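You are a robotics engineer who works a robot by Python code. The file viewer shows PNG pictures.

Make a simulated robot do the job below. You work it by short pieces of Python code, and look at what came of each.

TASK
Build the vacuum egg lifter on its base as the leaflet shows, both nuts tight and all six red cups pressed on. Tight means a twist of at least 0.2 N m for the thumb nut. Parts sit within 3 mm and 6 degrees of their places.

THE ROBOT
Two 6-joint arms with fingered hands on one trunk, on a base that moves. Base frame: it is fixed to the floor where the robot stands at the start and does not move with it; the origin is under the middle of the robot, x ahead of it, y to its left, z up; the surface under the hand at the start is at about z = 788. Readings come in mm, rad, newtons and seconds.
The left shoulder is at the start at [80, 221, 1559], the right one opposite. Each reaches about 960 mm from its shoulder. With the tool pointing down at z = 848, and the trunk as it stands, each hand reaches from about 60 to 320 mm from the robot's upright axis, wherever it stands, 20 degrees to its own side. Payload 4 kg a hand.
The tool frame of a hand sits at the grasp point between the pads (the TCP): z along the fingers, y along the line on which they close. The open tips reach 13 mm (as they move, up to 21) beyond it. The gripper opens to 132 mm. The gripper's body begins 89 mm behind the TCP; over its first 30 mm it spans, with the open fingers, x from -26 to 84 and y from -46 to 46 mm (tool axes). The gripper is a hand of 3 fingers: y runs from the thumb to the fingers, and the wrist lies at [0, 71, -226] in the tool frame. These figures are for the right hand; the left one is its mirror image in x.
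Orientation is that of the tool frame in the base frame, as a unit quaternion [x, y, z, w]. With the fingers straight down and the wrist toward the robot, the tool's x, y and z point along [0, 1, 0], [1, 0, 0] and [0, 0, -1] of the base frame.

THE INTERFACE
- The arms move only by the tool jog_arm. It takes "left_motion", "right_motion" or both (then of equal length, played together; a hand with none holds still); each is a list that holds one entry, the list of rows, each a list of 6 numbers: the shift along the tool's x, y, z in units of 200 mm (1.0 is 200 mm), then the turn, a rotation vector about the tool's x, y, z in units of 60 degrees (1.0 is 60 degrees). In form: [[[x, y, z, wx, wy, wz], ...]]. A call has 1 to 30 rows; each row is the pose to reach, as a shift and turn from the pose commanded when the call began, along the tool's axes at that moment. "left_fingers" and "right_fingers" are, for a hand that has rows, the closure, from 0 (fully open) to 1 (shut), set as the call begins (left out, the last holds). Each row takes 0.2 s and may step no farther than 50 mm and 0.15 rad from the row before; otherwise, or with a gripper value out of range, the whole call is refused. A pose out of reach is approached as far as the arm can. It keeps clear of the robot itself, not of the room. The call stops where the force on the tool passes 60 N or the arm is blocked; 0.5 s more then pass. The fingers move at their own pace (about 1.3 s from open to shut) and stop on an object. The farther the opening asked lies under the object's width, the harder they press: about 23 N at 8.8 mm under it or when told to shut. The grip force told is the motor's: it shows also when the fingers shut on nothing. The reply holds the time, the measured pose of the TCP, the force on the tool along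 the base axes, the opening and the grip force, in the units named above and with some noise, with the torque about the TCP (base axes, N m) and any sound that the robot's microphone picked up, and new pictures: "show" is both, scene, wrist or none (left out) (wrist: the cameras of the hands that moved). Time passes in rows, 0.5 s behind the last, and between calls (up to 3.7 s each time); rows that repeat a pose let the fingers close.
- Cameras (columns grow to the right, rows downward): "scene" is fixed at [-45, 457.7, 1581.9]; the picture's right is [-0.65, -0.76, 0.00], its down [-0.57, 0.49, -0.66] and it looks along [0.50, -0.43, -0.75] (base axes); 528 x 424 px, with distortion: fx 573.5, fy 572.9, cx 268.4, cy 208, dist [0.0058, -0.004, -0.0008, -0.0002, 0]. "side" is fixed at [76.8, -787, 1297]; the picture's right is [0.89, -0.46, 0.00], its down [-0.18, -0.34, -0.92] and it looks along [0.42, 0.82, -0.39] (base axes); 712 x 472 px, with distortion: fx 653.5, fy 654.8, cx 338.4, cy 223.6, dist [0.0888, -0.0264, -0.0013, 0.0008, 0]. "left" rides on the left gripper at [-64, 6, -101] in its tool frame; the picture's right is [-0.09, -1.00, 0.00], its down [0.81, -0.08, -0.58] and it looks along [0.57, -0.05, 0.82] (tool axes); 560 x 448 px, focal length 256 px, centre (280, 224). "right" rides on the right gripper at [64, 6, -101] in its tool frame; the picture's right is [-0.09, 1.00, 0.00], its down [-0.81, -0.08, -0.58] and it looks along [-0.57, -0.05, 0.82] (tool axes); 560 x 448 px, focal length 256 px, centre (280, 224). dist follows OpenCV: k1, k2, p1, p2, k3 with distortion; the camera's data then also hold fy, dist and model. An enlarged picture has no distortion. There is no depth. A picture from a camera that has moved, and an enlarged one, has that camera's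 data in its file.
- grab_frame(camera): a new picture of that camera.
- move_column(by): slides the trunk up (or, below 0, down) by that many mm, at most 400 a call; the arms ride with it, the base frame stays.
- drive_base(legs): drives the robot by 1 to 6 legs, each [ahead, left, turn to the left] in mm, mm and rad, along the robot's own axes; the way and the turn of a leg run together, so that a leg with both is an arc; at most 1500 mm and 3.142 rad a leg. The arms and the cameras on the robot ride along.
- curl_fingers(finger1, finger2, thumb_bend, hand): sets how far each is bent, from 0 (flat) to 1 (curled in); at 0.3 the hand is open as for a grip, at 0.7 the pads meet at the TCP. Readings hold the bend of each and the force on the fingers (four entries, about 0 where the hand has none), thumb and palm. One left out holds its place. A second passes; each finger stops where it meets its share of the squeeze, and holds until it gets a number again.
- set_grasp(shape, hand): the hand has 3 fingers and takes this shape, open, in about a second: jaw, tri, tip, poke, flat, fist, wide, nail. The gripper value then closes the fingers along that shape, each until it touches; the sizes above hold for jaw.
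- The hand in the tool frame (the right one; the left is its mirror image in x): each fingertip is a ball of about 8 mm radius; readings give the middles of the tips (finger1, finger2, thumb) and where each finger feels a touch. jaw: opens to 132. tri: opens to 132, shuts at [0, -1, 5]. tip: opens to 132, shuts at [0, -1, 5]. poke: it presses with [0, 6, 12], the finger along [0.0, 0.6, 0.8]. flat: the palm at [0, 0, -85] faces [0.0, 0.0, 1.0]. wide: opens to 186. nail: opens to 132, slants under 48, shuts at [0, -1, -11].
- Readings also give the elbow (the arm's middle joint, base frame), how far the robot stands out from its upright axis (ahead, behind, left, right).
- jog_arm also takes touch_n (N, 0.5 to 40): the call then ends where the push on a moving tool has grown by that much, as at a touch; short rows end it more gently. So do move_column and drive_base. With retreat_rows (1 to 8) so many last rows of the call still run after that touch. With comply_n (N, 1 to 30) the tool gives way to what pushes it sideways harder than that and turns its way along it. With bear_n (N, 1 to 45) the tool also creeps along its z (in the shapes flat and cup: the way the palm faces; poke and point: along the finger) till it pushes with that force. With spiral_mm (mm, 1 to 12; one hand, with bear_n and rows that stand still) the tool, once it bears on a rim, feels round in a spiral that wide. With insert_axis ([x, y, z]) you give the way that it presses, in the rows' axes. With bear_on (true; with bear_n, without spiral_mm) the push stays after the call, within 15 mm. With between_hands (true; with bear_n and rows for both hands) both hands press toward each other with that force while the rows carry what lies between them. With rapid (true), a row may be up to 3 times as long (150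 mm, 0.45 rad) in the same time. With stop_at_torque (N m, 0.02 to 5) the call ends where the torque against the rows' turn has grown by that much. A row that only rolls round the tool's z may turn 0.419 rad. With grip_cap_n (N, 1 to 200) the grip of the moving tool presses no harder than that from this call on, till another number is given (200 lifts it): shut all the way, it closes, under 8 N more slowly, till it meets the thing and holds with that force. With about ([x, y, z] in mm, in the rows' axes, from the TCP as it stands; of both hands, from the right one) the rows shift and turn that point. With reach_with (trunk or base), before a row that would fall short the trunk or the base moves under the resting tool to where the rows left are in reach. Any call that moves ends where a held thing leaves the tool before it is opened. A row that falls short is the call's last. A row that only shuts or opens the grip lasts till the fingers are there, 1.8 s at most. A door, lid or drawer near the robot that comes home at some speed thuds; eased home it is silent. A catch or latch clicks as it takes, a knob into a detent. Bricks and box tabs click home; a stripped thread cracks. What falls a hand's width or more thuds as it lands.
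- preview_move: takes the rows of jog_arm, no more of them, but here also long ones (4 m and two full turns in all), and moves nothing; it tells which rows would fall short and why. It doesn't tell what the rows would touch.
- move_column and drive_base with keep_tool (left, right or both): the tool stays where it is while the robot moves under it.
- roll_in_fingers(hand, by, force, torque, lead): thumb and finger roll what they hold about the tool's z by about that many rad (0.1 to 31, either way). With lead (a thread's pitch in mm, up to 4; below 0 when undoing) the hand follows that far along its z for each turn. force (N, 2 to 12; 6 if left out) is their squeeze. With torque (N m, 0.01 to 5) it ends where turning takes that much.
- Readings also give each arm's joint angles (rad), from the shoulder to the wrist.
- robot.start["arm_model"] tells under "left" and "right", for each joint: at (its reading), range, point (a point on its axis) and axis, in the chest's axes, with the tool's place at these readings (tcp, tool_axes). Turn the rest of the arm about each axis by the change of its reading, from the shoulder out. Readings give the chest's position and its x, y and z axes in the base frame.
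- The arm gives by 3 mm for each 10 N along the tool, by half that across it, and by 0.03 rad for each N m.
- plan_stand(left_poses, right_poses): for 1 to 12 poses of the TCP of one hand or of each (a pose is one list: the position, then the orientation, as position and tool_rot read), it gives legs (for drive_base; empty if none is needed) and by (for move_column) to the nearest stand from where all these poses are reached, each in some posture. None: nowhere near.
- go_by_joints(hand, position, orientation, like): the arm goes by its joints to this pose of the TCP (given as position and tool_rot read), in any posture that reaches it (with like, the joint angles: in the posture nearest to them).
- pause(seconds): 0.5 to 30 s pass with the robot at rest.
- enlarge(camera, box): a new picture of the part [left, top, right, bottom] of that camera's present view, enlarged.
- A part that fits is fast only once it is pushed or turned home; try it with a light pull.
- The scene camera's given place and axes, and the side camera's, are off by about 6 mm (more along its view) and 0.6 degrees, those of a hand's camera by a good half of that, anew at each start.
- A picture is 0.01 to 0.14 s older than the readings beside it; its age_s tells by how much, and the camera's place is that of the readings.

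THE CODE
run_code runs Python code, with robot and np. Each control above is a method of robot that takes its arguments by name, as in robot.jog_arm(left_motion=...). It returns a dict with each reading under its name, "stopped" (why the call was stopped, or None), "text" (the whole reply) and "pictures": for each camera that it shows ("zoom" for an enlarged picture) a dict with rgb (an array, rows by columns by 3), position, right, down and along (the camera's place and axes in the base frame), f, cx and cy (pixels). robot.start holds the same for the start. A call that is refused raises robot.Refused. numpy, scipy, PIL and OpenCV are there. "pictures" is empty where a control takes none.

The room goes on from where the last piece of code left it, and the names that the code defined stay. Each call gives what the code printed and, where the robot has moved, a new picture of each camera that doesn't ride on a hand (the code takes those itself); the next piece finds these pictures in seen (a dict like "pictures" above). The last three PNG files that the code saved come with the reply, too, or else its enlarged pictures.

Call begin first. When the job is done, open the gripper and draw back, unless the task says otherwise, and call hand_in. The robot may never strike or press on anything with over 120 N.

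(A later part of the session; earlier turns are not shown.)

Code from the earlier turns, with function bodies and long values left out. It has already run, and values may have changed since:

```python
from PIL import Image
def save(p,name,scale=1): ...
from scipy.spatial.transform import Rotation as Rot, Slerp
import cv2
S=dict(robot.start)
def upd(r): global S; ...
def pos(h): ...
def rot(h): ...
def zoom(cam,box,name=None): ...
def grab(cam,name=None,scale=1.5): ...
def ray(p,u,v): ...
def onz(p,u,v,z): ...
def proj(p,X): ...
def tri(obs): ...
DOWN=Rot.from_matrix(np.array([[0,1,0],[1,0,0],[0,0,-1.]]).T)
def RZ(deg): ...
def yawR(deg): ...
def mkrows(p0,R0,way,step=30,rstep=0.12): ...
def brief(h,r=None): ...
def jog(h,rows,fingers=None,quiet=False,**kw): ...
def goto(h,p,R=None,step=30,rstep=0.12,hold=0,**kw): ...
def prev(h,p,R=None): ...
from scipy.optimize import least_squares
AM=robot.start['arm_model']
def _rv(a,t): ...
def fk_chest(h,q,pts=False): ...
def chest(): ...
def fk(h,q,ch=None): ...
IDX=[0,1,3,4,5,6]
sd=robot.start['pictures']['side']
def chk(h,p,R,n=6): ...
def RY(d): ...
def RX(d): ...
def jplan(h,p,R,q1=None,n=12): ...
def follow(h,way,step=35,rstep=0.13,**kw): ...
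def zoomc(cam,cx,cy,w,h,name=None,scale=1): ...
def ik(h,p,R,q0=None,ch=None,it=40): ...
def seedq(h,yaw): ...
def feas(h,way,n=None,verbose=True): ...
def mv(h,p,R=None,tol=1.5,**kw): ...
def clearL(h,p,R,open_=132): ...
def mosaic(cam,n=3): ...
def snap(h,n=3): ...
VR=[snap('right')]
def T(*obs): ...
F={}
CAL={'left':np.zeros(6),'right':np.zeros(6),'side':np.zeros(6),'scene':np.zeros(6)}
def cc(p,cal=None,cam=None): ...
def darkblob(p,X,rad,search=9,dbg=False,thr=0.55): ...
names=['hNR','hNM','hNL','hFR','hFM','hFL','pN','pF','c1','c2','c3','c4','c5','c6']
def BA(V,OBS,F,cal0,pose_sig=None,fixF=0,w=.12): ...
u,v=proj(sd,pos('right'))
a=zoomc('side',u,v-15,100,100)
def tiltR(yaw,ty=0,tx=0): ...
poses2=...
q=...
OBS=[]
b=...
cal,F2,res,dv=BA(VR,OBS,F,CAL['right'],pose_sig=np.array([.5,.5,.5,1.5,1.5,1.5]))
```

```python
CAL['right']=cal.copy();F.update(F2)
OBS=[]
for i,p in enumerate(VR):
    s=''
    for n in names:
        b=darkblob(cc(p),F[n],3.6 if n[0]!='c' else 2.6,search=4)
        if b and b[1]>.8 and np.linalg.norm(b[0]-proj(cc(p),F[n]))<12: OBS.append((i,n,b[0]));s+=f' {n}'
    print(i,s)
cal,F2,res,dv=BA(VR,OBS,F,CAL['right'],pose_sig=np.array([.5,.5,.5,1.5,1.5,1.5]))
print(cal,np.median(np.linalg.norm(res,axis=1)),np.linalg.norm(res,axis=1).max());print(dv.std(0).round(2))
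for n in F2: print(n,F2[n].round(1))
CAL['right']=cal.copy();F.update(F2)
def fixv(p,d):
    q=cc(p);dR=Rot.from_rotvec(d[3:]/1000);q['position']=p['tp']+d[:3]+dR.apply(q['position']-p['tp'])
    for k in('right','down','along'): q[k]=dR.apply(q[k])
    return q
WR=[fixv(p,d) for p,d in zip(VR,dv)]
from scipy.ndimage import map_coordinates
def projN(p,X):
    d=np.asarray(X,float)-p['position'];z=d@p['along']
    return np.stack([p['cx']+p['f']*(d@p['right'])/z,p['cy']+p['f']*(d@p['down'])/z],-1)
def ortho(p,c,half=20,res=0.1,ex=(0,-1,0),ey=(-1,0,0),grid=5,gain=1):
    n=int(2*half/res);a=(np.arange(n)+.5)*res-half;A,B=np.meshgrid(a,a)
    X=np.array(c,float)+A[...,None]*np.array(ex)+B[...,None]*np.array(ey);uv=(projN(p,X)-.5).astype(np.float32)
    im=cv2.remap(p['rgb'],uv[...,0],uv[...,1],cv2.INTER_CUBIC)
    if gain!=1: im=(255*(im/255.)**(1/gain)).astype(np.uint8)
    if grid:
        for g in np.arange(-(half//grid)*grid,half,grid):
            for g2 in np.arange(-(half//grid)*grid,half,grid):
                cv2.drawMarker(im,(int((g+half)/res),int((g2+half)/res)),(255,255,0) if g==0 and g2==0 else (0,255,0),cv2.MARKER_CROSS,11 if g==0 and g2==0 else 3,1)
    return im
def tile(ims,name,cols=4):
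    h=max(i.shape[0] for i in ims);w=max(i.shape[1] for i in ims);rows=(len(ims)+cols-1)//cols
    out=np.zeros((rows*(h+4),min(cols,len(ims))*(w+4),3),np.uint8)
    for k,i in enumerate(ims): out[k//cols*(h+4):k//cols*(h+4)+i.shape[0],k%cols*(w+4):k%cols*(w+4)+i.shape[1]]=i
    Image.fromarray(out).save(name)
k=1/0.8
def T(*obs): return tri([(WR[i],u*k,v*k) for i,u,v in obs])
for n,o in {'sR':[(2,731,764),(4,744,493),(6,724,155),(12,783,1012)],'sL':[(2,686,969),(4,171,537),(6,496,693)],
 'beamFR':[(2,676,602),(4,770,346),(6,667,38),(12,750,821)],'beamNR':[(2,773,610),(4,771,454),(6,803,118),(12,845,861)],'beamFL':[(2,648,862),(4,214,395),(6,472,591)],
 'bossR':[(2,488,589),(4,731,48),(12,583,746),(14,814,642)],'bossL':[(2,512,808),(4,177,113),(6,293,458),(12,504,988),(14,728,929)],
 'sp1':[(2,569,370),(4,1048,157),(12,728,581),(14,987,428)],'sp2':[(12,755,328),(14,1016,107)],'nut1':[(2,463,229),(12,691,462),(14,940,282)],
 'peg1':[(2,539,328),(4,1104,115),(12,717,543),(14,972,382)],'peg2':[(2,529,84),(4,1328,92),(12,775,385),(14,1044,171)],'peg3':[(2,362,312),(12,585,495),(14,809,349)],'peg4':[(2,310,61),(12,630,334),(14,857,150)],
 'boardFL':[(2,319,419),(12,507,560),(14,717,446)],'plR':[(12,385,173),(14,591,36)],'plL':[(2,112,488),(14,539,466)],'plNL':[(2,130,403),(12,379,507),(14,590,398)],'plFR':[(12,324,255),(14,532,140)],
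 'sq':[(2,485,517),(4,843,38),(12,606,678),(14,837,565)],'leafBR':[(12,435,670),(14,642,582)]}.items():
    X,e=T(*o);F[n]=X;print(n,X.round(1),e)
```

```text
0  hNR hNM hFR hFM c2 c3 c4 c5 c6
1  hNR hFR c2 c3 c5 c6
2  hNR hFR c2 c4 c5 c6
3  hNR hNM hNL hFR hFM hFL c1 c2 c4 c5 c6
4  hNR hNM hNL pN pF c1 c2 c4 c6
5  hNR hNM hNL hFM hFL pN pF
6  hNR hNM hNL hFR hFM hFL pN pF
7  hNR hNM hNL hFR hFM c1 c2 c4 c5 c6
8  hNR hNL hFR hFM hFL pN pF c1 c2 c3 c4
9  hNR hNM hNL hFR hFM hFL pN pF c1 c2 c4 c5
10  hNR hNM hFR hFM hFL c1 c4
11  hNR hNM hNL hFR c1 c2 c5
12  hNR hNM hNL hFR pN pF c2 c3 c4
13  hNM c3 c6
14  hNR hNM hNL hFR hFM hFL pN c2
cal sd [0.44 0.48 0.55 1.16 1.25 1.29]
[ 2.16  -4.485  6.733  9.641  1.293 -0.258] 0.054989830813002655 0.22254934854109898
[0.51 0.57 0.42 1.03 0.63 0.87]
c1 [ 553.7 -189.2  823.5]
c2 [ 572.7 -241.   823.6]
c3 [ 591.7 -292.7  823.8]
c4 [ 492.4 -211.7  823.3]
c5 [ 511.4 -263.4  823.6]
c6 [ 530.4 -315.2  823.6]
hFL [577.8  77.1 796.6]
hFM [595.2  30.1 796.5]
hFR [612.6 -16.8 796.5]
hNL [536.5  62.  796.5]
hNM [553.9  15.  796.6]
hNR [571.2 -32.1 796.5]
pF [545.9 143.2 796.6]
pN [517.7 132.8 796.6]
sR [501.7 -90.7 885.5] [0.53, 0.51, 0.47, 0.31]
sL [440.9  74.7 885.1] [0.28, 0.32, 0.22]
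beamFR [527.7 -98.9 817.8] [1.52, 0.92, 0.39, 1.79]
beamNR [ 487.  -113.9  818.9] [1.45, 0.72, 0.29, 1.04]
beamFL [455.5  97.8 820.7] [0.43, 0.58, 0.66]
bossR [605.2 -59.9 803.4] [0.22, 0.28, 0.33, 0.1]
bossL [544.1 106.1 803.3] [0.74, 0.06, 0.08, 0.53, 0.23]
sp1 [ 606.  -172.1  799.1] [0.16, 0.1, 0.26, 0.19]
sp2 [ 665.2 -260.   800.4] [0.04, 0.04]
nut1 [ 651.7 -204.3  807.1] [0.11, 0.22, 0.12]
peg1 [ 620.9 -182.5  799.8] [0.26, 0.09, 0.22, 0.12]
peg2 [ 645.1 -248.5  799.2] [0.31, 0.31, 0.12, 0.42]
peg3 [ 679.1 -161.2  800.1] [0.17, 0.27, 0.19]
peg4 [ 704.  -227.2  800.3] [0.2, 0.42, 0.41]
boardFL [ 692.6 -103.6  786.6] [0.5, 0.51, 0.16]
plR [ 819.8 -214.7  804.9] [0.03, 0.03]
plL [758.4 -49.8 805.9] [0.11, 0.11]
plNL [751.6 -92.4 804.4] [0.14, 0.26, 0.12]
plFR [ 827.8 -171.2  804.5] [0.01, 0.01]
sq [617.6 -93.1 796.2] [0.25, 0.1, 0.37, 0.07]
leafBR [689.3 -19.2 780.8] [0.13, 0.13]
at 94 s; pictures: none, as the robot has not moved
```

```python
def edgepts(p,c,r,srch=1.2,pol=0,n=72,ax=None,chan=None,ang=None):
    e1,e2=(np.array([1.,0,0]),np.array([0,1.,0])) if ax is None else ax
    th=np.linspace(0,2*np.pi,n,endpoint=False) if ang is None else np.radians(np.linspace(ang[0],ang[1],n))
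    rr=np.arange(-srch,srch+.01,.04)+r
    D=np.cos(th)[:,None]*e1+np.sin(th)[:,None]*e2
    X=np.array(c)+D[:,None,:]*rr[None,:,None];uv=projN(p,X)-.5;H,W=p['rgb'].shape[:2]
    ok=(uv[...,0].min(1)>1)&(uv[...,0].max(1)<W-2)&(uv[...,1].min(1)>1)&(uv[...,1].max(1)<H-2)
    if not ok.any(): return np.zeros((0,2)),np.zeros(0)
    I=cv2.remap(p['rgb'],uv[...,0].astype(np.float32),uv[...,1].astype(np.float32),cv2.INTER_LINEAR).astype(np.float32)
    I=np.sqrt(I+4)*16
    G=np.gradient(cv2.GaussianBlur(I,(0,1),2.5),axis=1)
    g=np.linalg.norm(G,axis=2) if pol==0 else pol*(G.mean(2) if chan is None else G@np.array(chan,float))
    j=g[:,3:-3].argmax(1)+3;s=g[np.arange(n),j];ok&=(s>0.4)&(j>3)&(j<len(rr)-4)
    return (uv[np.arange(n),j]+.5)[ok],s[ok]
def fitcircle(V,c,r,fixz=False,fixr=False,srch=1.2,pol=0,it=3,chan=None,ang=None,verbose=False):
    x=np.r_[c,r].astype(float);free=[0,1]+([] if fixz else[2])+([] if fixr else[3])
    for k in range(it):
        O=[];D=[]
        for p in V:
            uv,s=edgepts(p,x[:3],x[3],srch if k==0 else max(.5,srch/(k+1)),pol,chan=chan,ang=ang)
            if len(s)<10: continue
            d=np.array(p['along'])+((uv[:,0]-p['cx'])/p['f'])[:,None]*p['right']+((uv[:,1]-p['cy'])/p['f'])[:,None]*p['down']
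            D.append(d);O.append(np.tile(p['position'],(len(d),1)))
        if not O: return None
        O=np.vstack(O);D=np.vstack(D)
        def f(y):
            z=x.copy();z[free]=y;P=O+D*((z[2]-O[:,2])/D[:,2])[:,None];return np.linalg.norm(P[:,:2]-z[:2],axis=1)-z[3]
        s=least_squares(f,x[free],loss='cauchy',f_scale=.15);x[free]=s.x
    return x,round(float(np.median(np.abs(s.fun))),2),len(O)
print('sp1',fitcircle([WR[i] for i in(0,1,2,3,4,7,8,12,14)],F['sp1'],10,pol=-1))
print('sp2',fitcircle([WR[i] for i in(1,8,12,13,14)],F['sp2'],10,pol=-1))
print('nut1',fitcircle([WR[i] for i in(0,1,2,8,12,13,14)],F['nut1'],12,pol=1))
print('c2',fitcircle([WR[i] for i in(0,1,2,3,4,7,8,12)],F['c2']+[0,0,9],15,srch=2))
ims=[ortho(WR[i],F[n],20,.11,gain=1.4) for n,i in[('sp1',14),('sp2',12),('nut1',12),('sR',6),('sL',5),('sR',9),('bossR',4),('bossL',5)]]
ims+=[ortho(WR[i],[708,-265,799],30,.165,gain=1.8) for i in(12,13)]
tile(ims,'a.png')
```

```text
sp1 (array([ 605.64 , -172.153,  800.292,   11.047]), 0.08, 611)
sp2 (array([ 664.776, -259.515,  800.426,   10.968]), 0.12, 360)
nut1 (array([ 651.288, -204.025,  807.859,   12.691]), 0.1, 492)
c2 (array([ 572.523, -240.237,  830.257,   15.522]), 0.18, 572)
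at 94 s; pictures: a.png
```

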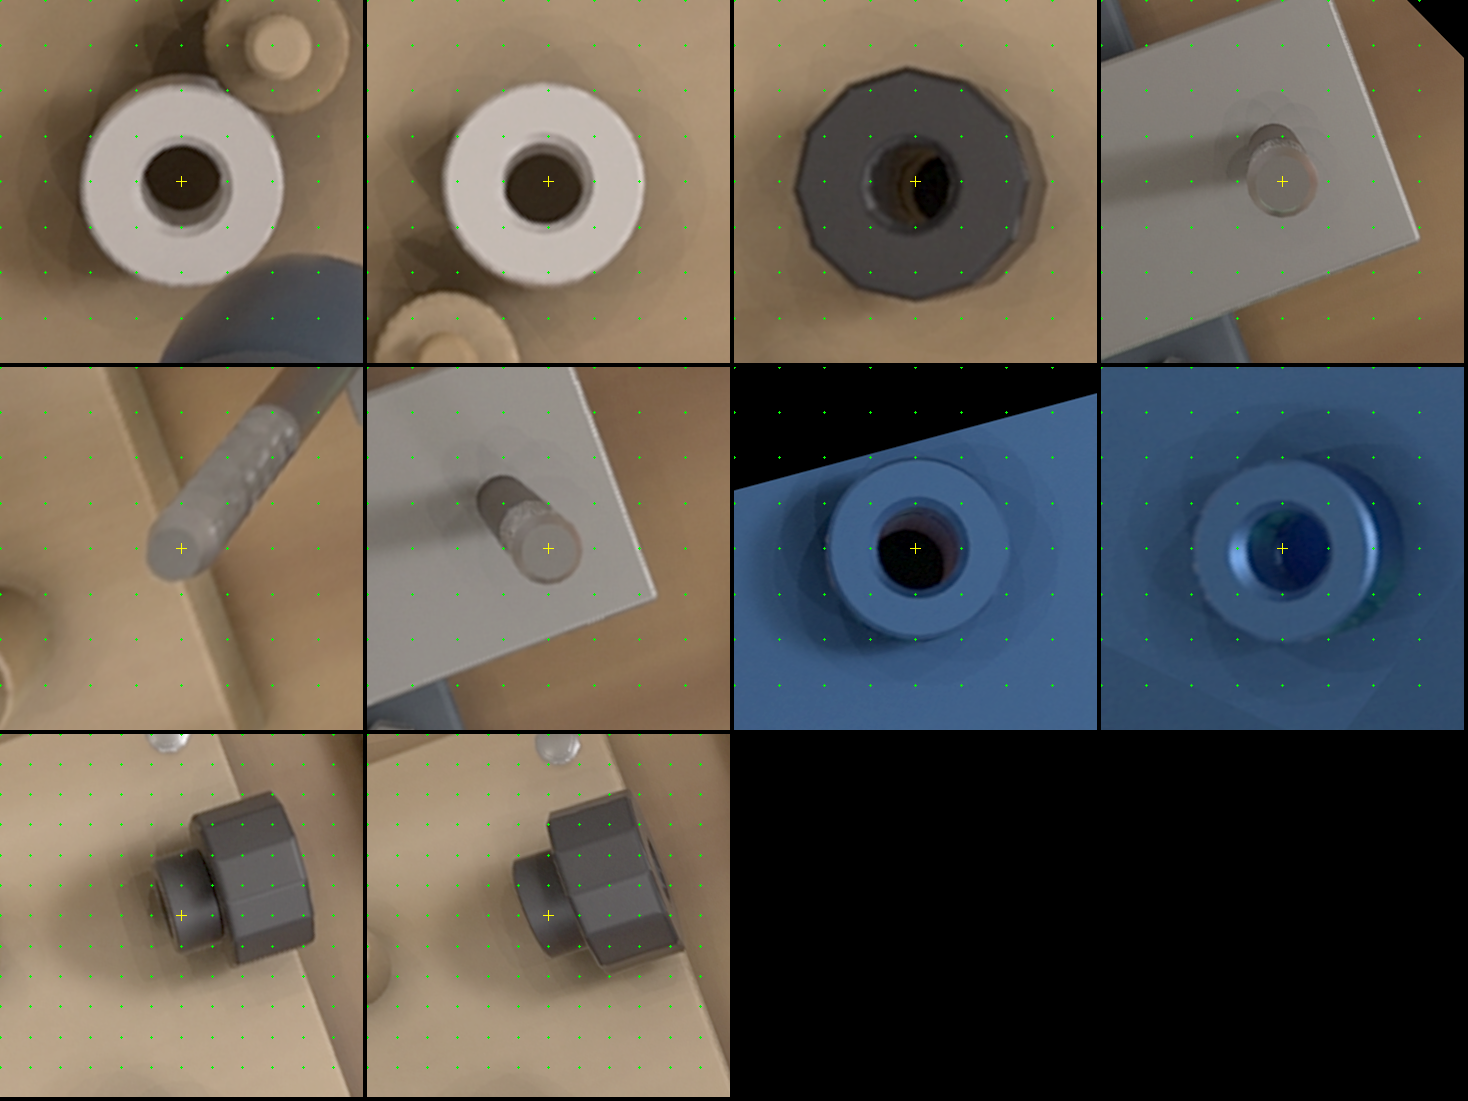

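```python
F['sp1']=np.array([605.64,-172.15,800.3]);F['sp2']=np.array([664.8,-259.5,800.4]);F['nut1']=np.array([651.3,-204.0,808])
mv('right',[600,-180,900],yawR(-124),fingers=0.78)
p=snap('right');print(S['right_fingertips'],S['right_width']);q=cc(p);R=rot('right')
ims=[ortho(q,pos('right')+R.apply([x,0,-30]),90,.25,ex=R.apply([0,1,0]),ey=R.apply([0,0,1]),grid=10,gain=1.8) for x in(22,10)]
tile(ims,'a.png');print(R.inv().apply(q['position']-pos('right')))
u,v=proj(sd,pos('right'));zoomc('side',u,v-20,210,140,'b.png',1.5)
```

```text
right p [ 601.9 -177.5  899.6] e [   0.1   -0.1 -123.8] F [-0.7, 0.3, 0.1] T [0.03, -0.01, -0.03] w 33.9 g 0.2 stop None t 96.1
[[11.2, 21.9, 5.0], [-11.4, 21.5, 5.2], [0.2, -22.7, 4.1]] 27.4
[ 63.522   7.627 -93.344]
at 97 s; pictures: scene, side, a.png, b.png
```

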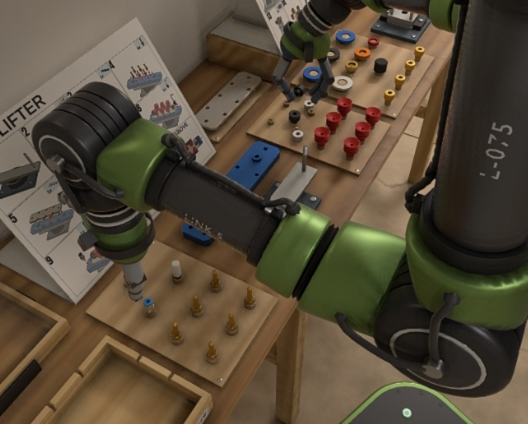

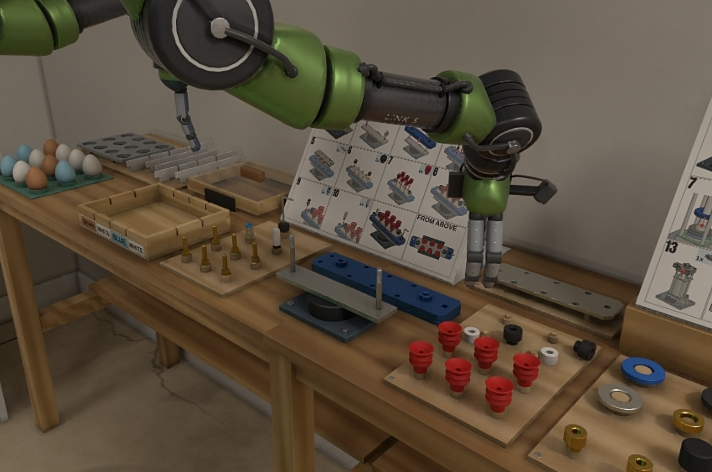

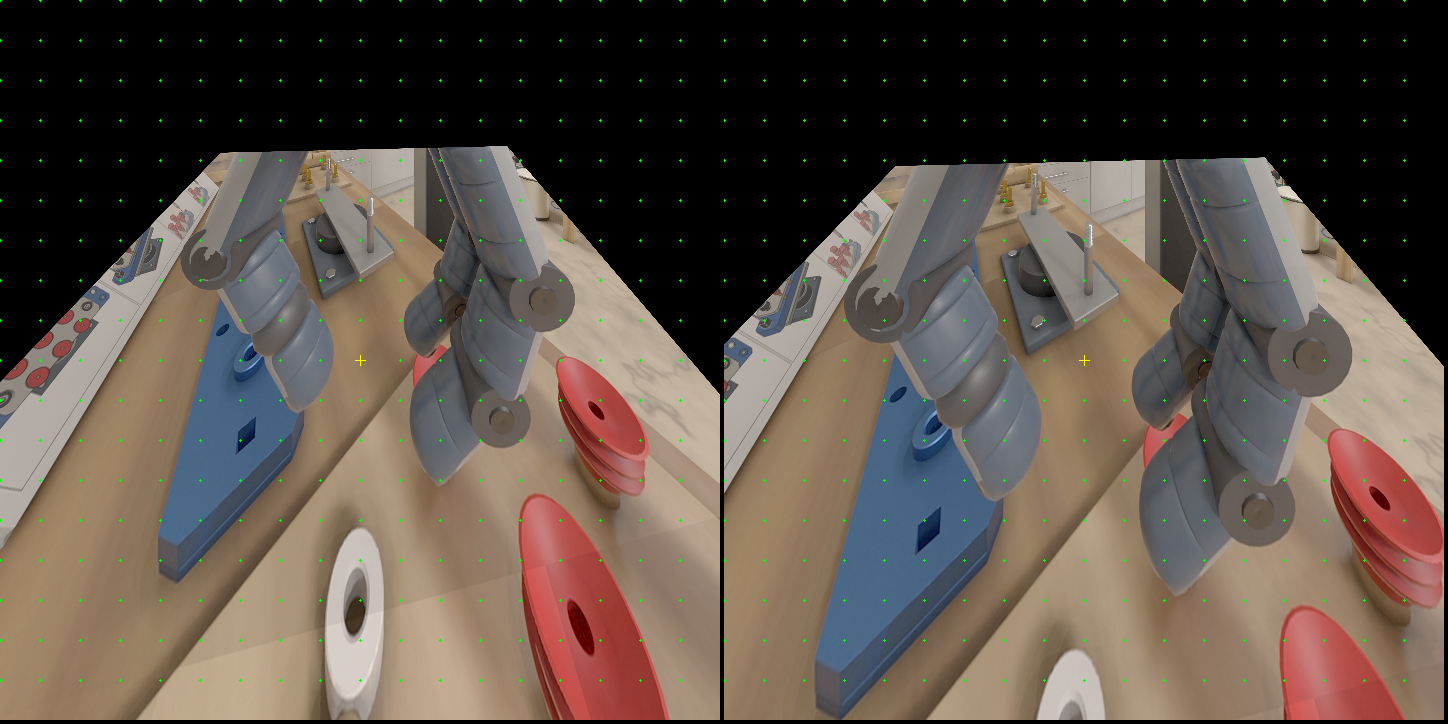

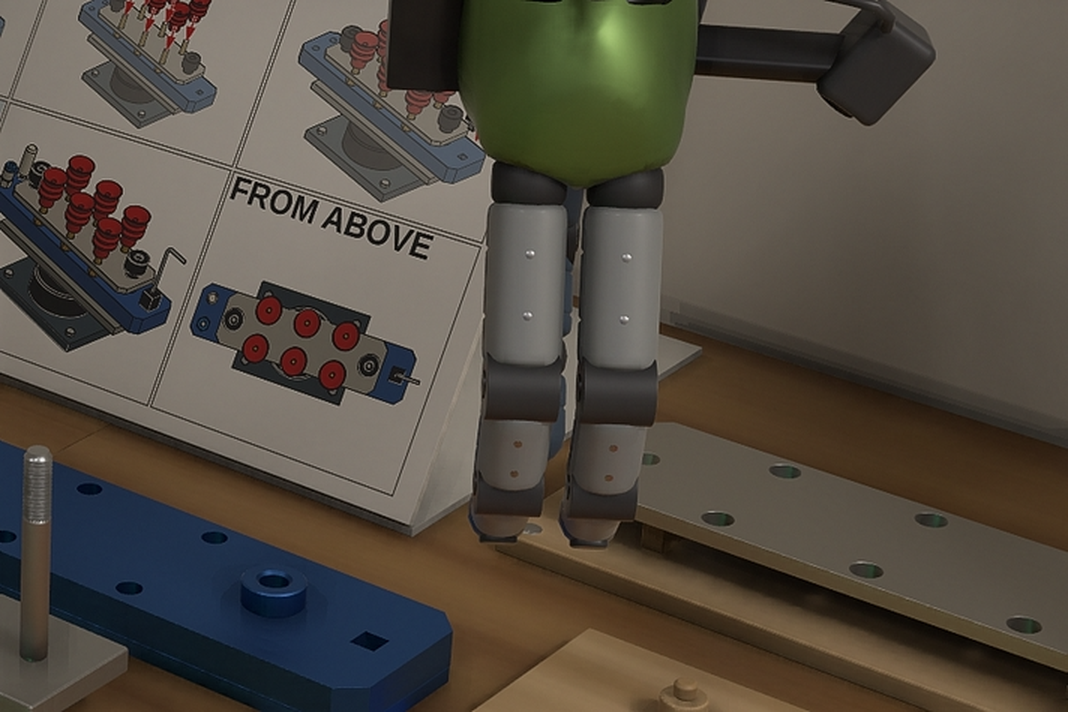

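```python
ZB=786.4
def handpts(yf,yt=None):
    yt=-yf-1 if yt is None else yt;P=[]
    def seg(a,b,r0,r1,n=7):
        for s in np.linspace(0,1,n): P.append([*(np.array(a)*(1-s)+np.array(b)*s),r0*(1-s)+r1*s])
    for x in(12,-12):
        a=[x,yf,5];b=[x,yf+14,-15.5];c=[x,22+yf*.75+7.5,-45];d=[x,24,-95]
        seg(a,b,8.3,9);seg(b,c,9,10);seg(c,d,10,11)
    a=[0,yt,4];c=[0,yt*.85-32,-44];d=[0,-22,-100];seg(a,c,8.5,11,12);seg(c,d,11,12)
    return np.array(P)
def cyl(c,r,z0,z1): return (c[0],c[1],r,z0,z1)
OB={}
for i in range(1,7): OB[f'c{i}']=[cyl(F[f'c{i}'],16,808,831),cyl(F[f'c{i}'],8.5,ZB,808)]
for i in range(1,5): OB[f'peg{i}']=[cyl(F[f'peg{i}'],7.7,ZB,795.5),cyl(F[f'peg{i}'],3.4,ZB,800)]
OB['nut1']=[cyl(F['nut1'],13,ZB,808.5)];OB['nut2']=[cyl([713,-277],15,ZB,812),cyl([709,-266],9,ZB,808)]
OB['sp1']=[cyl(F['sp1'],11,ZB,800.4)];OB['sp2']=[cyl(F['sp2'],11,ZB,800.4)]
OB['sR']=[cyl(F['sR'],4,820,885.5)];OB['sL']=[cyl(F['sL'],4,820,885.5)]
def clr(p,R,yfs,skip=(),ob=None):
    ob=OB if ob is None else ob;best=(99,'')
    P=np.vstack([handpts(y) for y in yfs]);X=np.array(p)+R.apply(P[:,:3])
    for n,L in ob.items():
        if n in skip: continue
        for x,y,r,z0,z1 in L:
            dr=np.hypot(X[:,0]-x,X[:,1]-y)-r;dz=np.maximum(X[:,2]-z1,z0-X[:,2])
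            d=np.where((dr>0)|(dz>0),np.hypot(np.maximum(dr,0),np.maximum(dz,0)),np.maximum(dr,dz))-P[:,3]
            if d.min()<best[0]: best=(round(float(d.min()),1),n)
    return best
for n in('sp1','sp2'):
    print(n,[(y,clr([*F[n][:2],ZB+15],yawR(y),[16.5,22],skip=[n])) for y in range(-200,-40,8)])
```

```text
sp1 [(-200, (-7.4, 'peg1')), (-192, (-8.5, 'c1')), (-184, (-11.1, 'c1')), (-176, (-11.6, 'c1')), (-168, (-9.1, 'c1')), (-160, (-8.2, 'c1')), (-152, (-10.6, 'c1')), (-144, (-11.8, 'c1')), (-136, (-10.0, 'c1')), (-128, (-6.5, 'c1')), (-120, (-1.0, 'c1')), (-112, (-2.0, 'peg1')), (-104, (-4.4, 'peg1')), (-96, (-6.8, 'peg1')), (-88, (-7.4, 'peg1')), (-80, (-7.8, 'peg1')), (-72, (-9.6, 'peg1')), (-64, (-8.8, 'peg1')), (-56, (-7.4, 'peg1')), (-48, (-7.4, 'peg1'))]
sp2 [(-200, (-7.2, 'peg2')), (-192, (-7.4, 'peg2')), (-184, (-8.8, 'peg2')), (-176, (-9.3, 'peg2')), (-168, (-8.8, 'peg2')), (-160, (-7.4, 'peg2')), (-152, (-7.3, 'peg2')), (-144, (-4.9, 'peg2')), (-136, (-2.1, 'peg2')), (-128, (0.6, 'peg2')), (-120, (3.3, 'peg2')), (-112, (5.9, 'peg2')), (-104, (8.4, 'peg2')), (-96, (6.3, 'peg2')), (-88, (4.1, 'peg2')), (-80, (1.7, 'peg2')), (-72, (-0.6, 'peg2')), (-64, (-3.0, 'peg2')), (-56, (-5.1, 'peg2')), (-48, (-6.6, 'peg2'))]
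at 97 s; pictures: none, as the robot has not moved
```

```python
def margin(h,q):
    r=np.array(AM[h]['range']);m=np.minimum(q-r[:,0],r[:,1]-q)[IDX];m[2]-=0.15
    return min(m.min(),abs(q[5])-0.1)
def trunkscan(h,poses,dzs=range(0,-321,-40),shift=(0,0),q0=None):
    c,A=chest();out=[]
    for dz in dzs:
        ms=[]
        for p,R in poses:
            yaw=(R*DOWN.inv()).as_euler('xyz',degrees=True)[2]
            ch=(np.array([c[0]+shift[0],c[1]+shift[1],1583+dz]),A)
            q,e=ik(h,p,R,seedq(h,yaw) if q0 is None else q0,ch);ms.append(round(margin(h,q),2) if e<1 else None)
        print(dz,[None if m is None else float(m) for m in ms])
def gp(c,R,off=(0,1.7,0)): return np.array(c,float)-R.apply(off)
print([(y,clr(gp([*F['sp1'][:2],ZB+15],yawR(y)),yawR(y),[17,20],skip=['sp1'])) for y in list(range(-132,-110,3))+list(range(30,90,6))])
trunkscan('right',[([664.8,-259.5,800],yawR(-104)),([664.8,-259.5,930],yawR(-104)),([606,-172,800],yawR(-120)),([502,-91,930],yawR(-104)),([502,-91,830],yawR(-104)),([441,75,930],yawR(-104)),([441,75,830],yawR(-104))])
```

```text
[(-132, (-7.3, 'c1')), (-129, (-5.9, 'c1')), (-126, (-4.4, 'c1')), (-123, (-2.7, 'c1')), (-120, (-0.8, 'c1')), (-117, (-1.5, 'peg1')), (-114, (-2.4, 'peg1')), (-111, (-3.3, 'peg1')), (30, (-9.4, 'c1')), (36, (-7.3, 'c1')), (42, (-3.5, 'peg1')), (48, (-1.7, 'peg1')), (54, (0.1, 'peg1')), (60, (1.9, 'peg1')), (66, (3.6, 'peg1')), (72, (5.2, 'peg1')), (78, (5.2, 'peg1')), (84, (3.6, 'peg1'))]
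0 [None, 0.06, None, 0.73, 0.79, 0.77, 0.65]
-40 [None, 0.53, 0.28, 0.64, 0.88, 0.71, 0.76]
-80 [None, 0.52, 0.65, 0.54, 0.78, 0.65, 0.81]
-120 [None, 0.42, 0.86, 0.45, 0.68, 0.59, 0.74]
-160 [0.47, 0.33, 0.79, 0.36, 0.59, 0.54, 0.68]
-200 [0.55, 0.25, 0.69, 0.27, 0.5, 0.47, 0.62]
-240 [0.44, 0.18, 0.59, 0.18, 0.41, 0.37, 0.57]
-280 [0.35, 0.11, 0.5, 0.09, 0.31, 0.26, 0.52]
-320 [0.27, 0.04, 0.41, 0.01, 0.22, 0.17, 0.42]
at 97 s; pictures: none, as the robot has not moved
```

```python
mv('right',[600,-290,950],yawR(-104))
q1,e=ik('left',[420,260,980],yawR(110),seedq('left',110));print(q1,e)
way,q1,e=jplan('left',[420,260,980],yawR(110),q1,n=14)
for w in way[::2]: print(w[0].round(0),(w[0]+w[1].apply([0,82,13])).round(0),(w[0]+w[1].apply([0,-84,13])).round(0),clearL('left',*w))
posesL=[([420,260,980],tiltR(110)),([400,220,920],tiltR(110,-20)),([430,200,930],tiltR(140,-25)),([500,130,950],tiltR(110,-25)),([520,50,950],tiltR(80,-25,15)),([520,90,950],tiltR(150,-10)),([500,100,950],tiltR(70,0,-20)),([450,250,930],tiltR(70,-20,0)),([440,100,950],tiltR(150,-30,-15)),([380,200,920],tiltR(170,-15,0))]
q=q1
for p,R in posesL:
    q,e=ik('left',p,R,q);print(p,clearL('left',p,R),round(e,1),q[IDX].round(2),(np.array(p)+R.apply([0,-84,13])).round(),(np.array(p)+R.apply([20,84,13])).round())
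```

```text
right p [ 598.8 -291.5  953.1] e [  -0.3    0.2 -104.1] F [-0.9, -0.2, -0.9] T [0.0, -0.03, 0.0] w 27.5 g 0.1 stop None t 98.3
[ 0.322 -0.125  0.     1.802  0.7   -1.636  1.661] 0.00027824608445310207
[ 437.  331. 1019.] [ 510.  342. 1057.] [377. 321. 959.] 147
[ 448.  334. 1015.] [ 514.  367. 1053.] [395. 305. 955.] 138
[ 452.  335. 1009.] [ 507.  387. 1043.] [410. 287. 953.] 130
[ 451.  330. 1001.] [ 490.  398. 1027.] [422. 267. 951.] 129
[445. 319. 992.] [ 466.  398. 1007.] [431. 245. 952.] 137
[435. 301. 984.] [437. 384. 987.] [439. 221. 955.] 153
[425. 275. 980.] [407. 356. 972.] [446. 195. 962.] 178
[420, 260, 980] 179 0.0 [ 0.32 -0.12  1.8   0.7  -1.64  1.66] [449. 181. 967.] [372. 332. 967.]
[400, 220, 920] 196 0.0 [ 0.17 -0.38  1.8   0.73 -1.08  1.37] [433. 143. 908.] [358. 294. 901.]
[430, 200, 930] 160 0.0 [-0.2  -0.35  1.78  0.04 -0.63  2.46] [498. 150. 918.] [358. 244. 910.]
[500, 130, 950] 156 0.0 [-0.18 -0.17  1.7   0.53 -0.88  1.74] [534.  53. 938.] [459. 205. 930.]
[520, 50, 950] 118 0.0 [-0.08  0.02  1.43  1.04 -1.34  1.05] [502. -33. 958.] [530. 127. 910.]
[520, 90, 950] 121 0.0 [-0.34  0.01  1.56 -0.02 -0.86  2.9 ] [594.  50. 937.] [439. 117. 934.]
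[500, 100, 950] 135 0.0 [-0.3   0.16  1.43  0.35 -1.6   1.53] [475.  30. 909.] [510. 185. 967.]
[450, 250, 930] 107 0.0 [ 0.36 -0.08  1.57  0.73 -1.74  0.77] [425. 170. 918.] [465. 334. 911.]
[440, 100, 950] 170 59.6 [-0.64 -0.02  1.55 -0.57 -1.16  3.  ] [516.  76. 920.] [356. 123. 948.]
[380, 200, 920] 172 75.4 [-0.29 -0.37  1.82 -0.39 -0.8   3.  ] [463. 189. 907.] [295. 199. 902.]
at 98 s; pictures: scene, side
```

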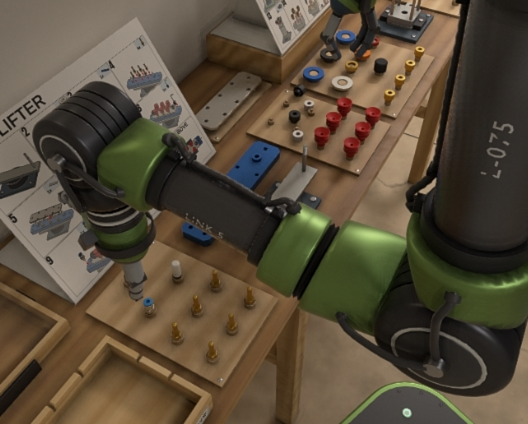

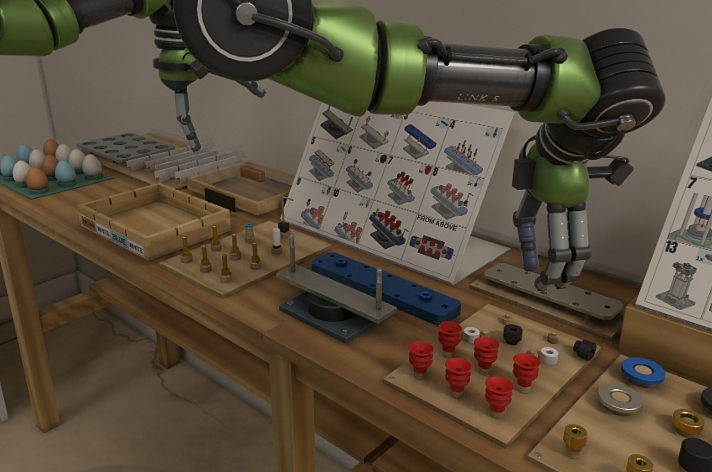

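```python
follow('left',way)
VL=[]
for p,R in posesL[:8]:
    mv('left',p,R,quiet=True);VL.append(snap('left'));brief('left')
save(VL[1],'a.png',.8);save(VL[3],'b.png',.8);save(VL[7],'c.png',.8)
```

```text
left p [419.5 260.8 981.5] e [ -0.1   0.1 110.3] F [0.2, 0.2, 0.0] T [-0.01, -0.05, 0.01] w 131.7 g 0.1 stop None t 105.1
left p [419.3 261.4 979.4] e [  0.1  -0.  109.9] F [0.4, 0.1, -0.5] T [-0.03, 0.0, -0.01] w 131.7 g 0.0 stop None t 106.7
left p [400.6 220.4 920.3] e [-19.8  -0.  110. ] F [-0.6, -0.1, -0.1] T [-0.01, 0.0, 0.0] w 131.7 g 0.0 stop None t 108.6
left p [429.4 201.3 930.9] e [-25.2   0.  140. ] F [-0.3, 0.5, -0.2] T [0.03, 0.01, 0.0] w 131.7 g 0.0 stop None t 111.0
left p [499.7 127.2 950.6] e [-25.2  -0.1 110.2] F [0.7, 0.1, -0.7] T [0.02, -0.01, 0.02] w 131.7 g 0.0 stop None t 113.2
left p [520.6  49.9 946.2] e [-25.6  13.7  73.2] F [-0.2, 0.0, 0.0] T [-0.02, 0.01, -0.01] w 131.7 g 0.1 stop None t 115.6
left p [520.3  91.5 949.9] e [-10.2   0.1 150.3] F [-0.2, 0.6, -0.5] T [0.01, -0.02, 0.01] w 131.7 g 0.1 stop None t 119.3
left p [500.6 100.1 951.3] e [  0.1 -19.6  70. ] F [-0.7, 0.6, -0.8] T [-0.03, 0.03, 0.05] w 131.7 g 0.0 stop None t 123.1
left p [449.  247.8 932.3] e [-20.3  -0.3  69.8] F [0.9, 0.4, -0.4] T [0.01, -0.02, -0.02] w 131.7 g 0.0 stop None t 125.6
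at 126 s; pictures: scene, side, a.png, b.png, c.png
```

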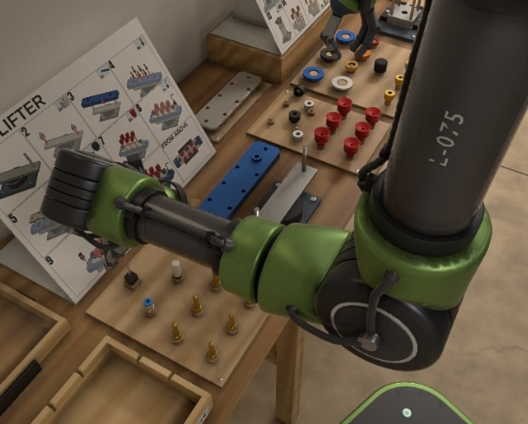

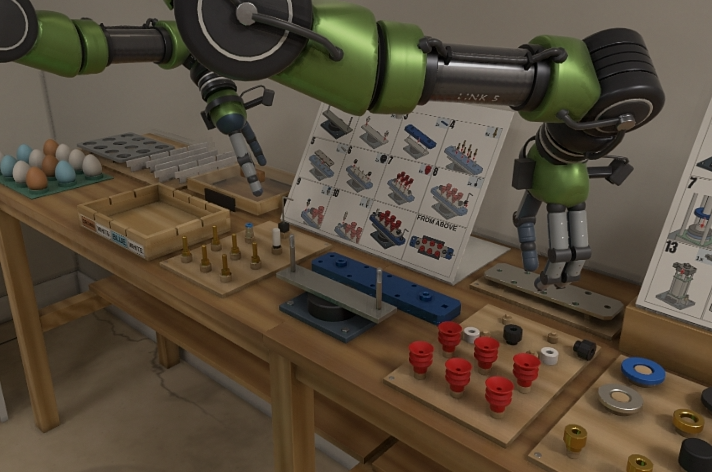

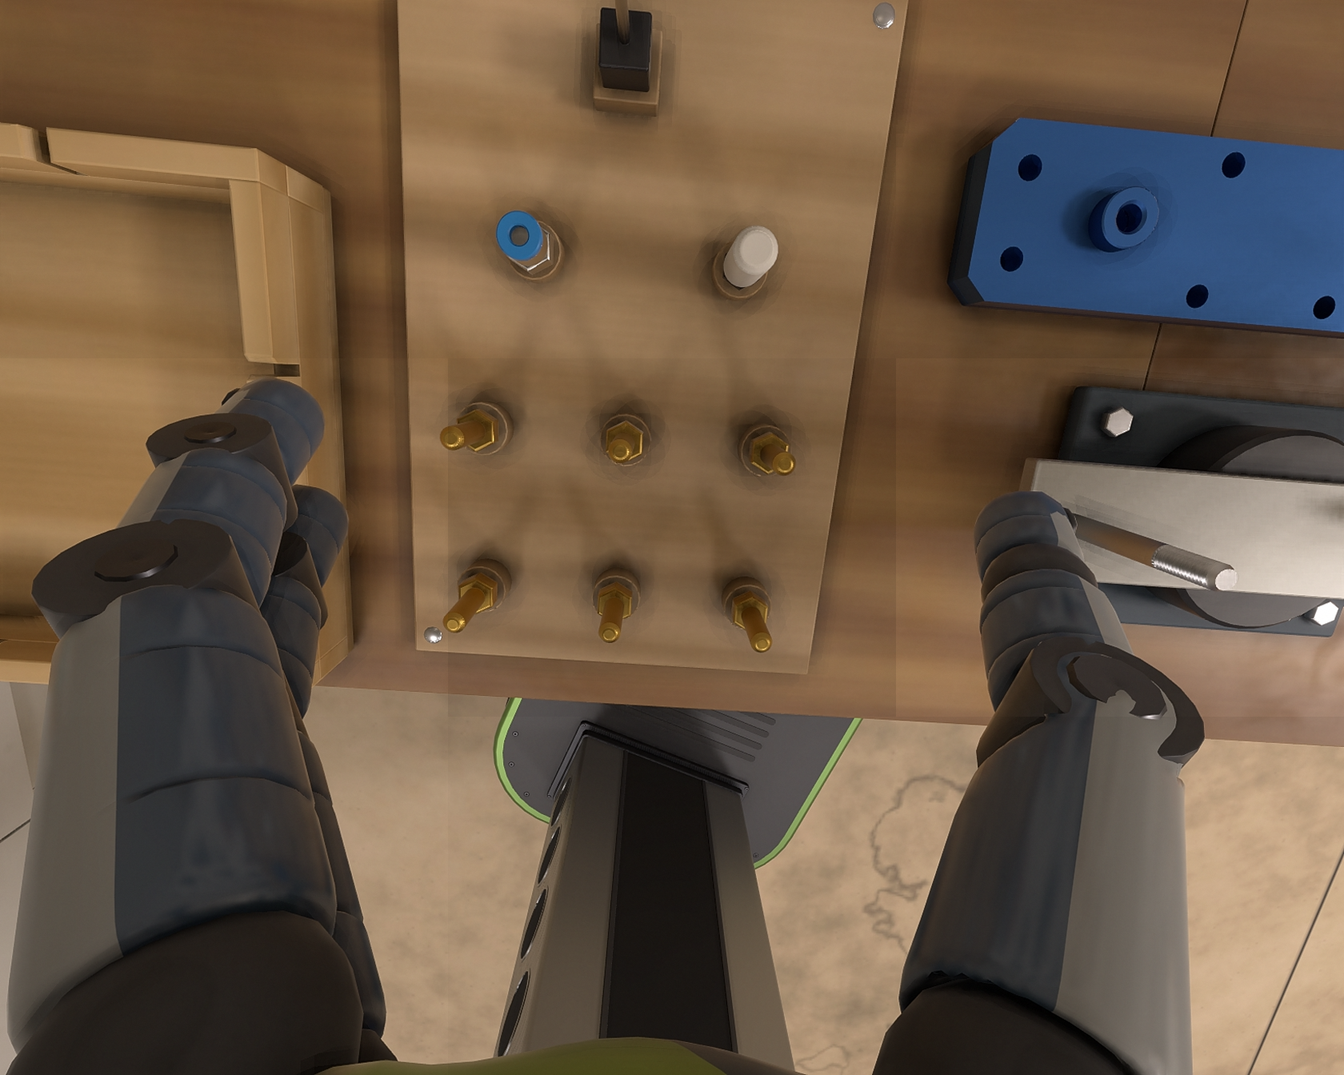

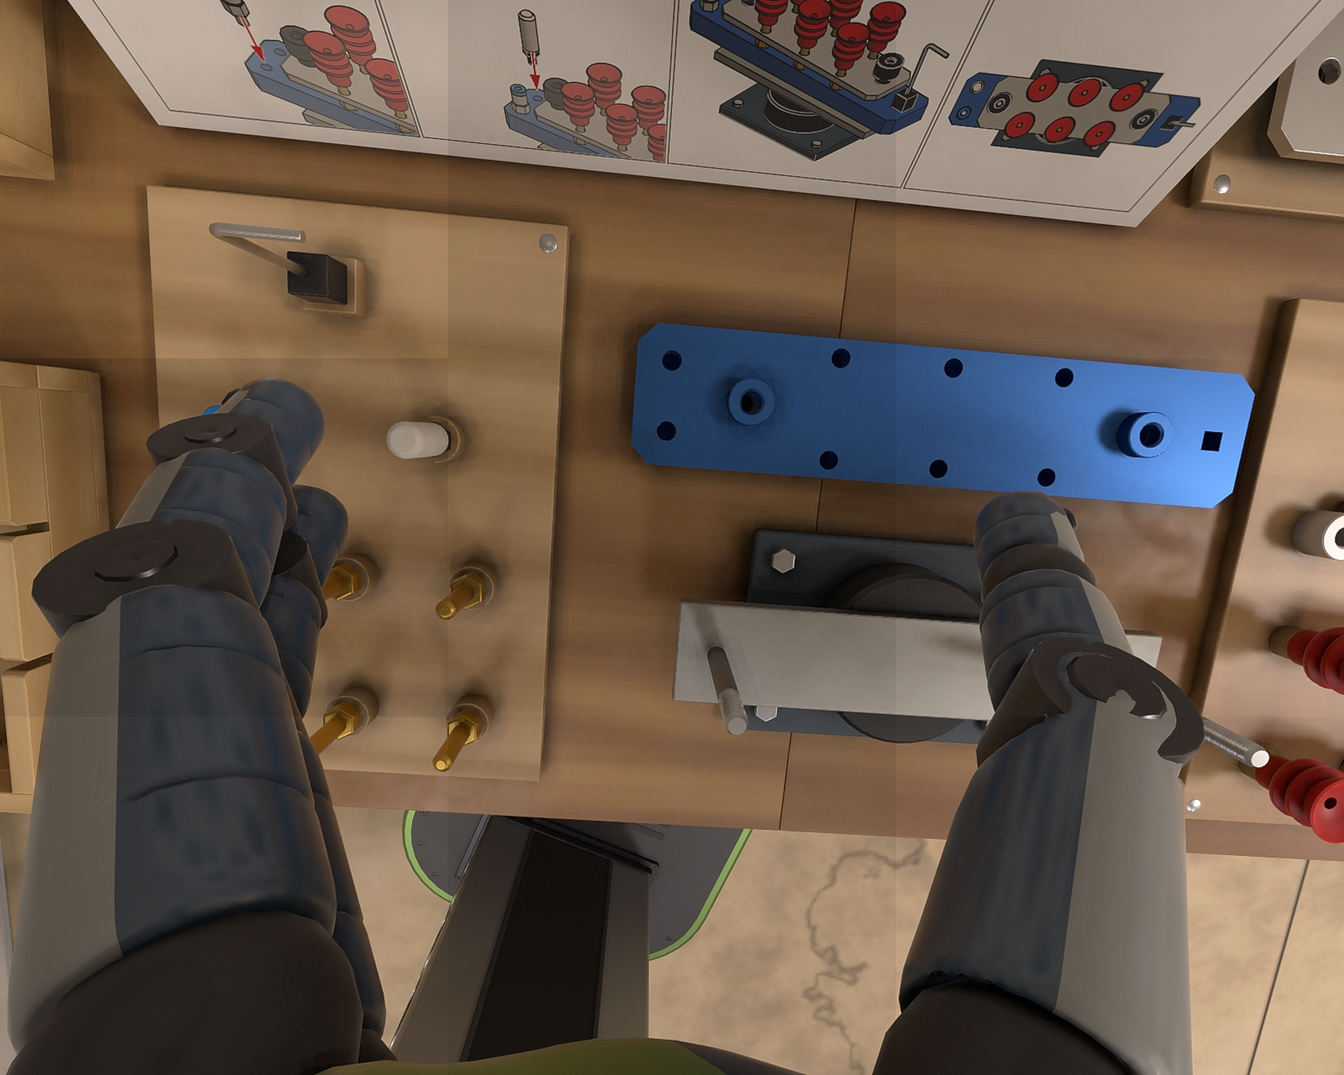

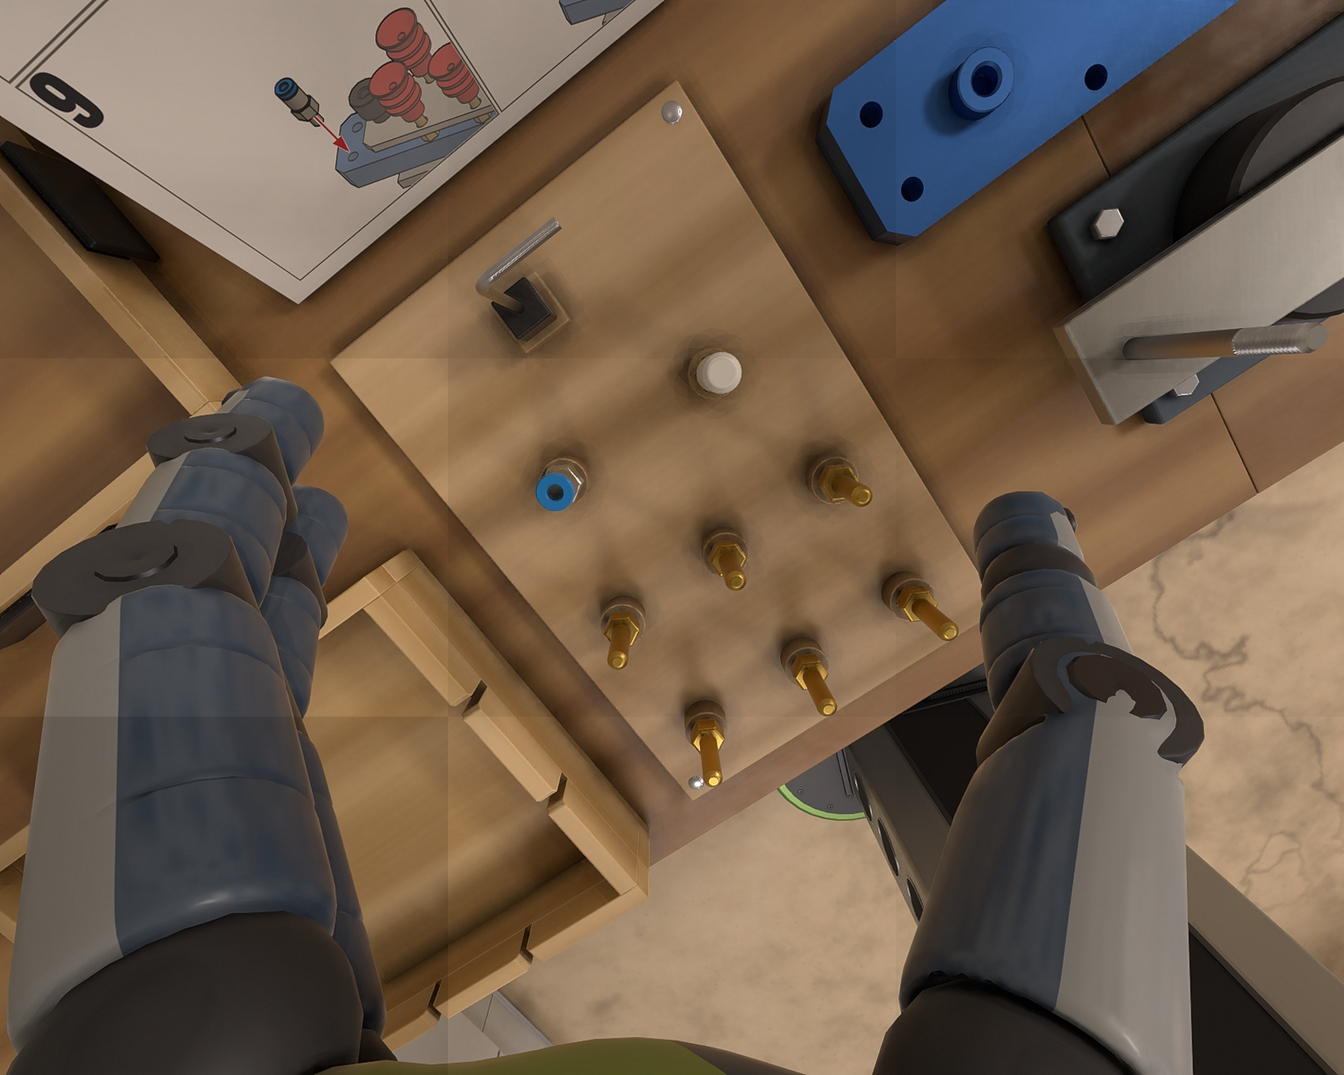

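```python
hn=names[:8]
for it in range(2):
    OL=[]
    for i,p in enumerate(VL):
        s=''
        for n in hn+['c1','c4']:
            b=darkblob(cc(p),F[n],3.6 if n[0]!='c' else 2.6,search=9 if it==0 else 4)
            if b and b[1]>.8 and np.linalg.norm(b[0]-proj(cc(p),F[n]))<(40 if it==0 else 10): OL.append((i,n,b[0]));s+=f' {n}'
        if it: print(i,s)
    calL,F3,res,dvL=BA(VL,OL,F,CAL['left'],pose_sig=np.array([.5,.5,.5,1.,1.,1.]),fixF=.3)
    CAL['left']=calL.copy();print(calL,np.median(np.linalg.norm(res,axis=1)),np.linalg.norm(res,axis=1).max())
print(dvL.round(2));print({n:(F3[n]-F[n]).round(2) for n in F3})
WL=[fixv(p,d) for p,d in zip(VL,dvL)]
def TL(*obs): return tri([(WL[i],u*k,v*k) for i,u,v in obs])
for n,o in {'n1':[(1,784,464),(3,445,610),(7,861,496)],'n2':[(1,620,450),(7,736,580)],'n3':[(1,451,439),(7,617,660)],'n4':[(1,762,643),(3,441,764),(7,948,632)],'n5':[(1,609,633),(7,828,707)],'n6':[(1,454,624),(7,713,778)],
 'fit':[(1,519,235),(7,554,492)],'sil':[(1,757,246),(3,404,440),(7,720,373)],'sL2':[(1,1226,580),(3,736,725),(7,1313,338)],'sR2':[(3,1260,759),(3,1260,759)],'hooktip':[(3,302,236),(7,557,223)],'hookbase':[(1,622,37),(3,309,271),(7,516,303)]}.items():
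    if n=='sR2': continue
    X,e=TL(*o);F[n]=X;print(n,X.round(1),e)
print(F['sL'],proj(WL[3],F['sR'])*.8)
```

```text
cal sd [0.48 0.55 0.5  1.97 1.51 1.14]
[  3.394  -4.312  -3.131  -4.562 -11.002  -0.27 ] 0.10486909599640853 3.9349467378241854
0  hNL pN
1  hNM hNL hFL pN pF
2  hFR hFM hFL pN pF
3  hNR hNM hNL hFR hFM hFL pN pF
4  hNR hNM hNL hFR hFM hFL pN pF c1 c4
5  hNR hNM hNL hFR hFM hFL pN pF
6  hNM hNL hFL pN pF
7  hNL pN pF
cal sd [0.44 0.52 0.47 1.77 1.37 1.09]
[ 2.466 -1.199 -1.303  7.756 -7.313  0.231] 0.03516831269789915 0.12578181513619704
[[ 0.61  0.73  0.09  0.09 -0.54  0.76]
 [-0.55 -0.32 -0.2  -0.03  0.38 -0.61]
 [ 1.51 -0.64  0.04  0.1  -0.31  0.22]
 [ 0.21  0.94 -0.34  0.57 -0.13  0.03]
 [ 0.1   0.53 -0.16  0.45 -0.03 -0.24]
 [ 1.15 -0.54  0.63 -0.53 -0.72 -0.07]
 [ 0.    0.25  0.21  0.1  -0.07 -0.13]
 [-0.25  0.48 -0.41  0.47  0.28  0.23]]
{'c1': array([ 0.14,  0.01, -0.  ]), 'c4': array([ 0.19, -0.03,  0.  ]), 'hFL': array([-0.23, -0.03, -0.01]), 'hFM': array([-0.12, -0.04,  0.02]), 'hFR': array([-0.12, -0.02,  0.06]), 'hNL': array([-0.25, -0.23,  0.02]), 'hNM': array([-0.15, -0.18, -0.01]), 'hNR': array([-0.05, -0.14,  0.04]), 'pF': array([-0.39, -0.05, -0.05]), 'pN': array([-0.3 , -0.05,  0.04])}
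n1 [416.9 183.4 833.2] [0.23, 0.1, 0.23]
n2 [398.  235.  832.5] [0.17, 0.17]
n3 [377.4 287.9 829.4] [0.15, 0.15]
n4 [355.8 160.9 833.9] [0.21, 0.27, 0.38]
n5 [335.5 212.2 831.2] [0.18, 0.18]
n6 [314.  264.9 827.6] [0.05, 0.05]
fit [446.4 293.  819.1] [0.01, 0.01]
sil [472.6 222.  833.3] [0.43, 0.45, 0.38]
sL2 [440.9  74.8 885.8] [0.5, 0.14, 0.37]
hooktip [522.8 258.6 868.3] [0.01, 0.01]
hookbase [514.9 286.5 810.4] [0.48, 0.59, 1.04]
[440.883  74.715 885.145] [1257.016  757.74 ]
at 126 s; pictures: none, as the robot has not moved
```

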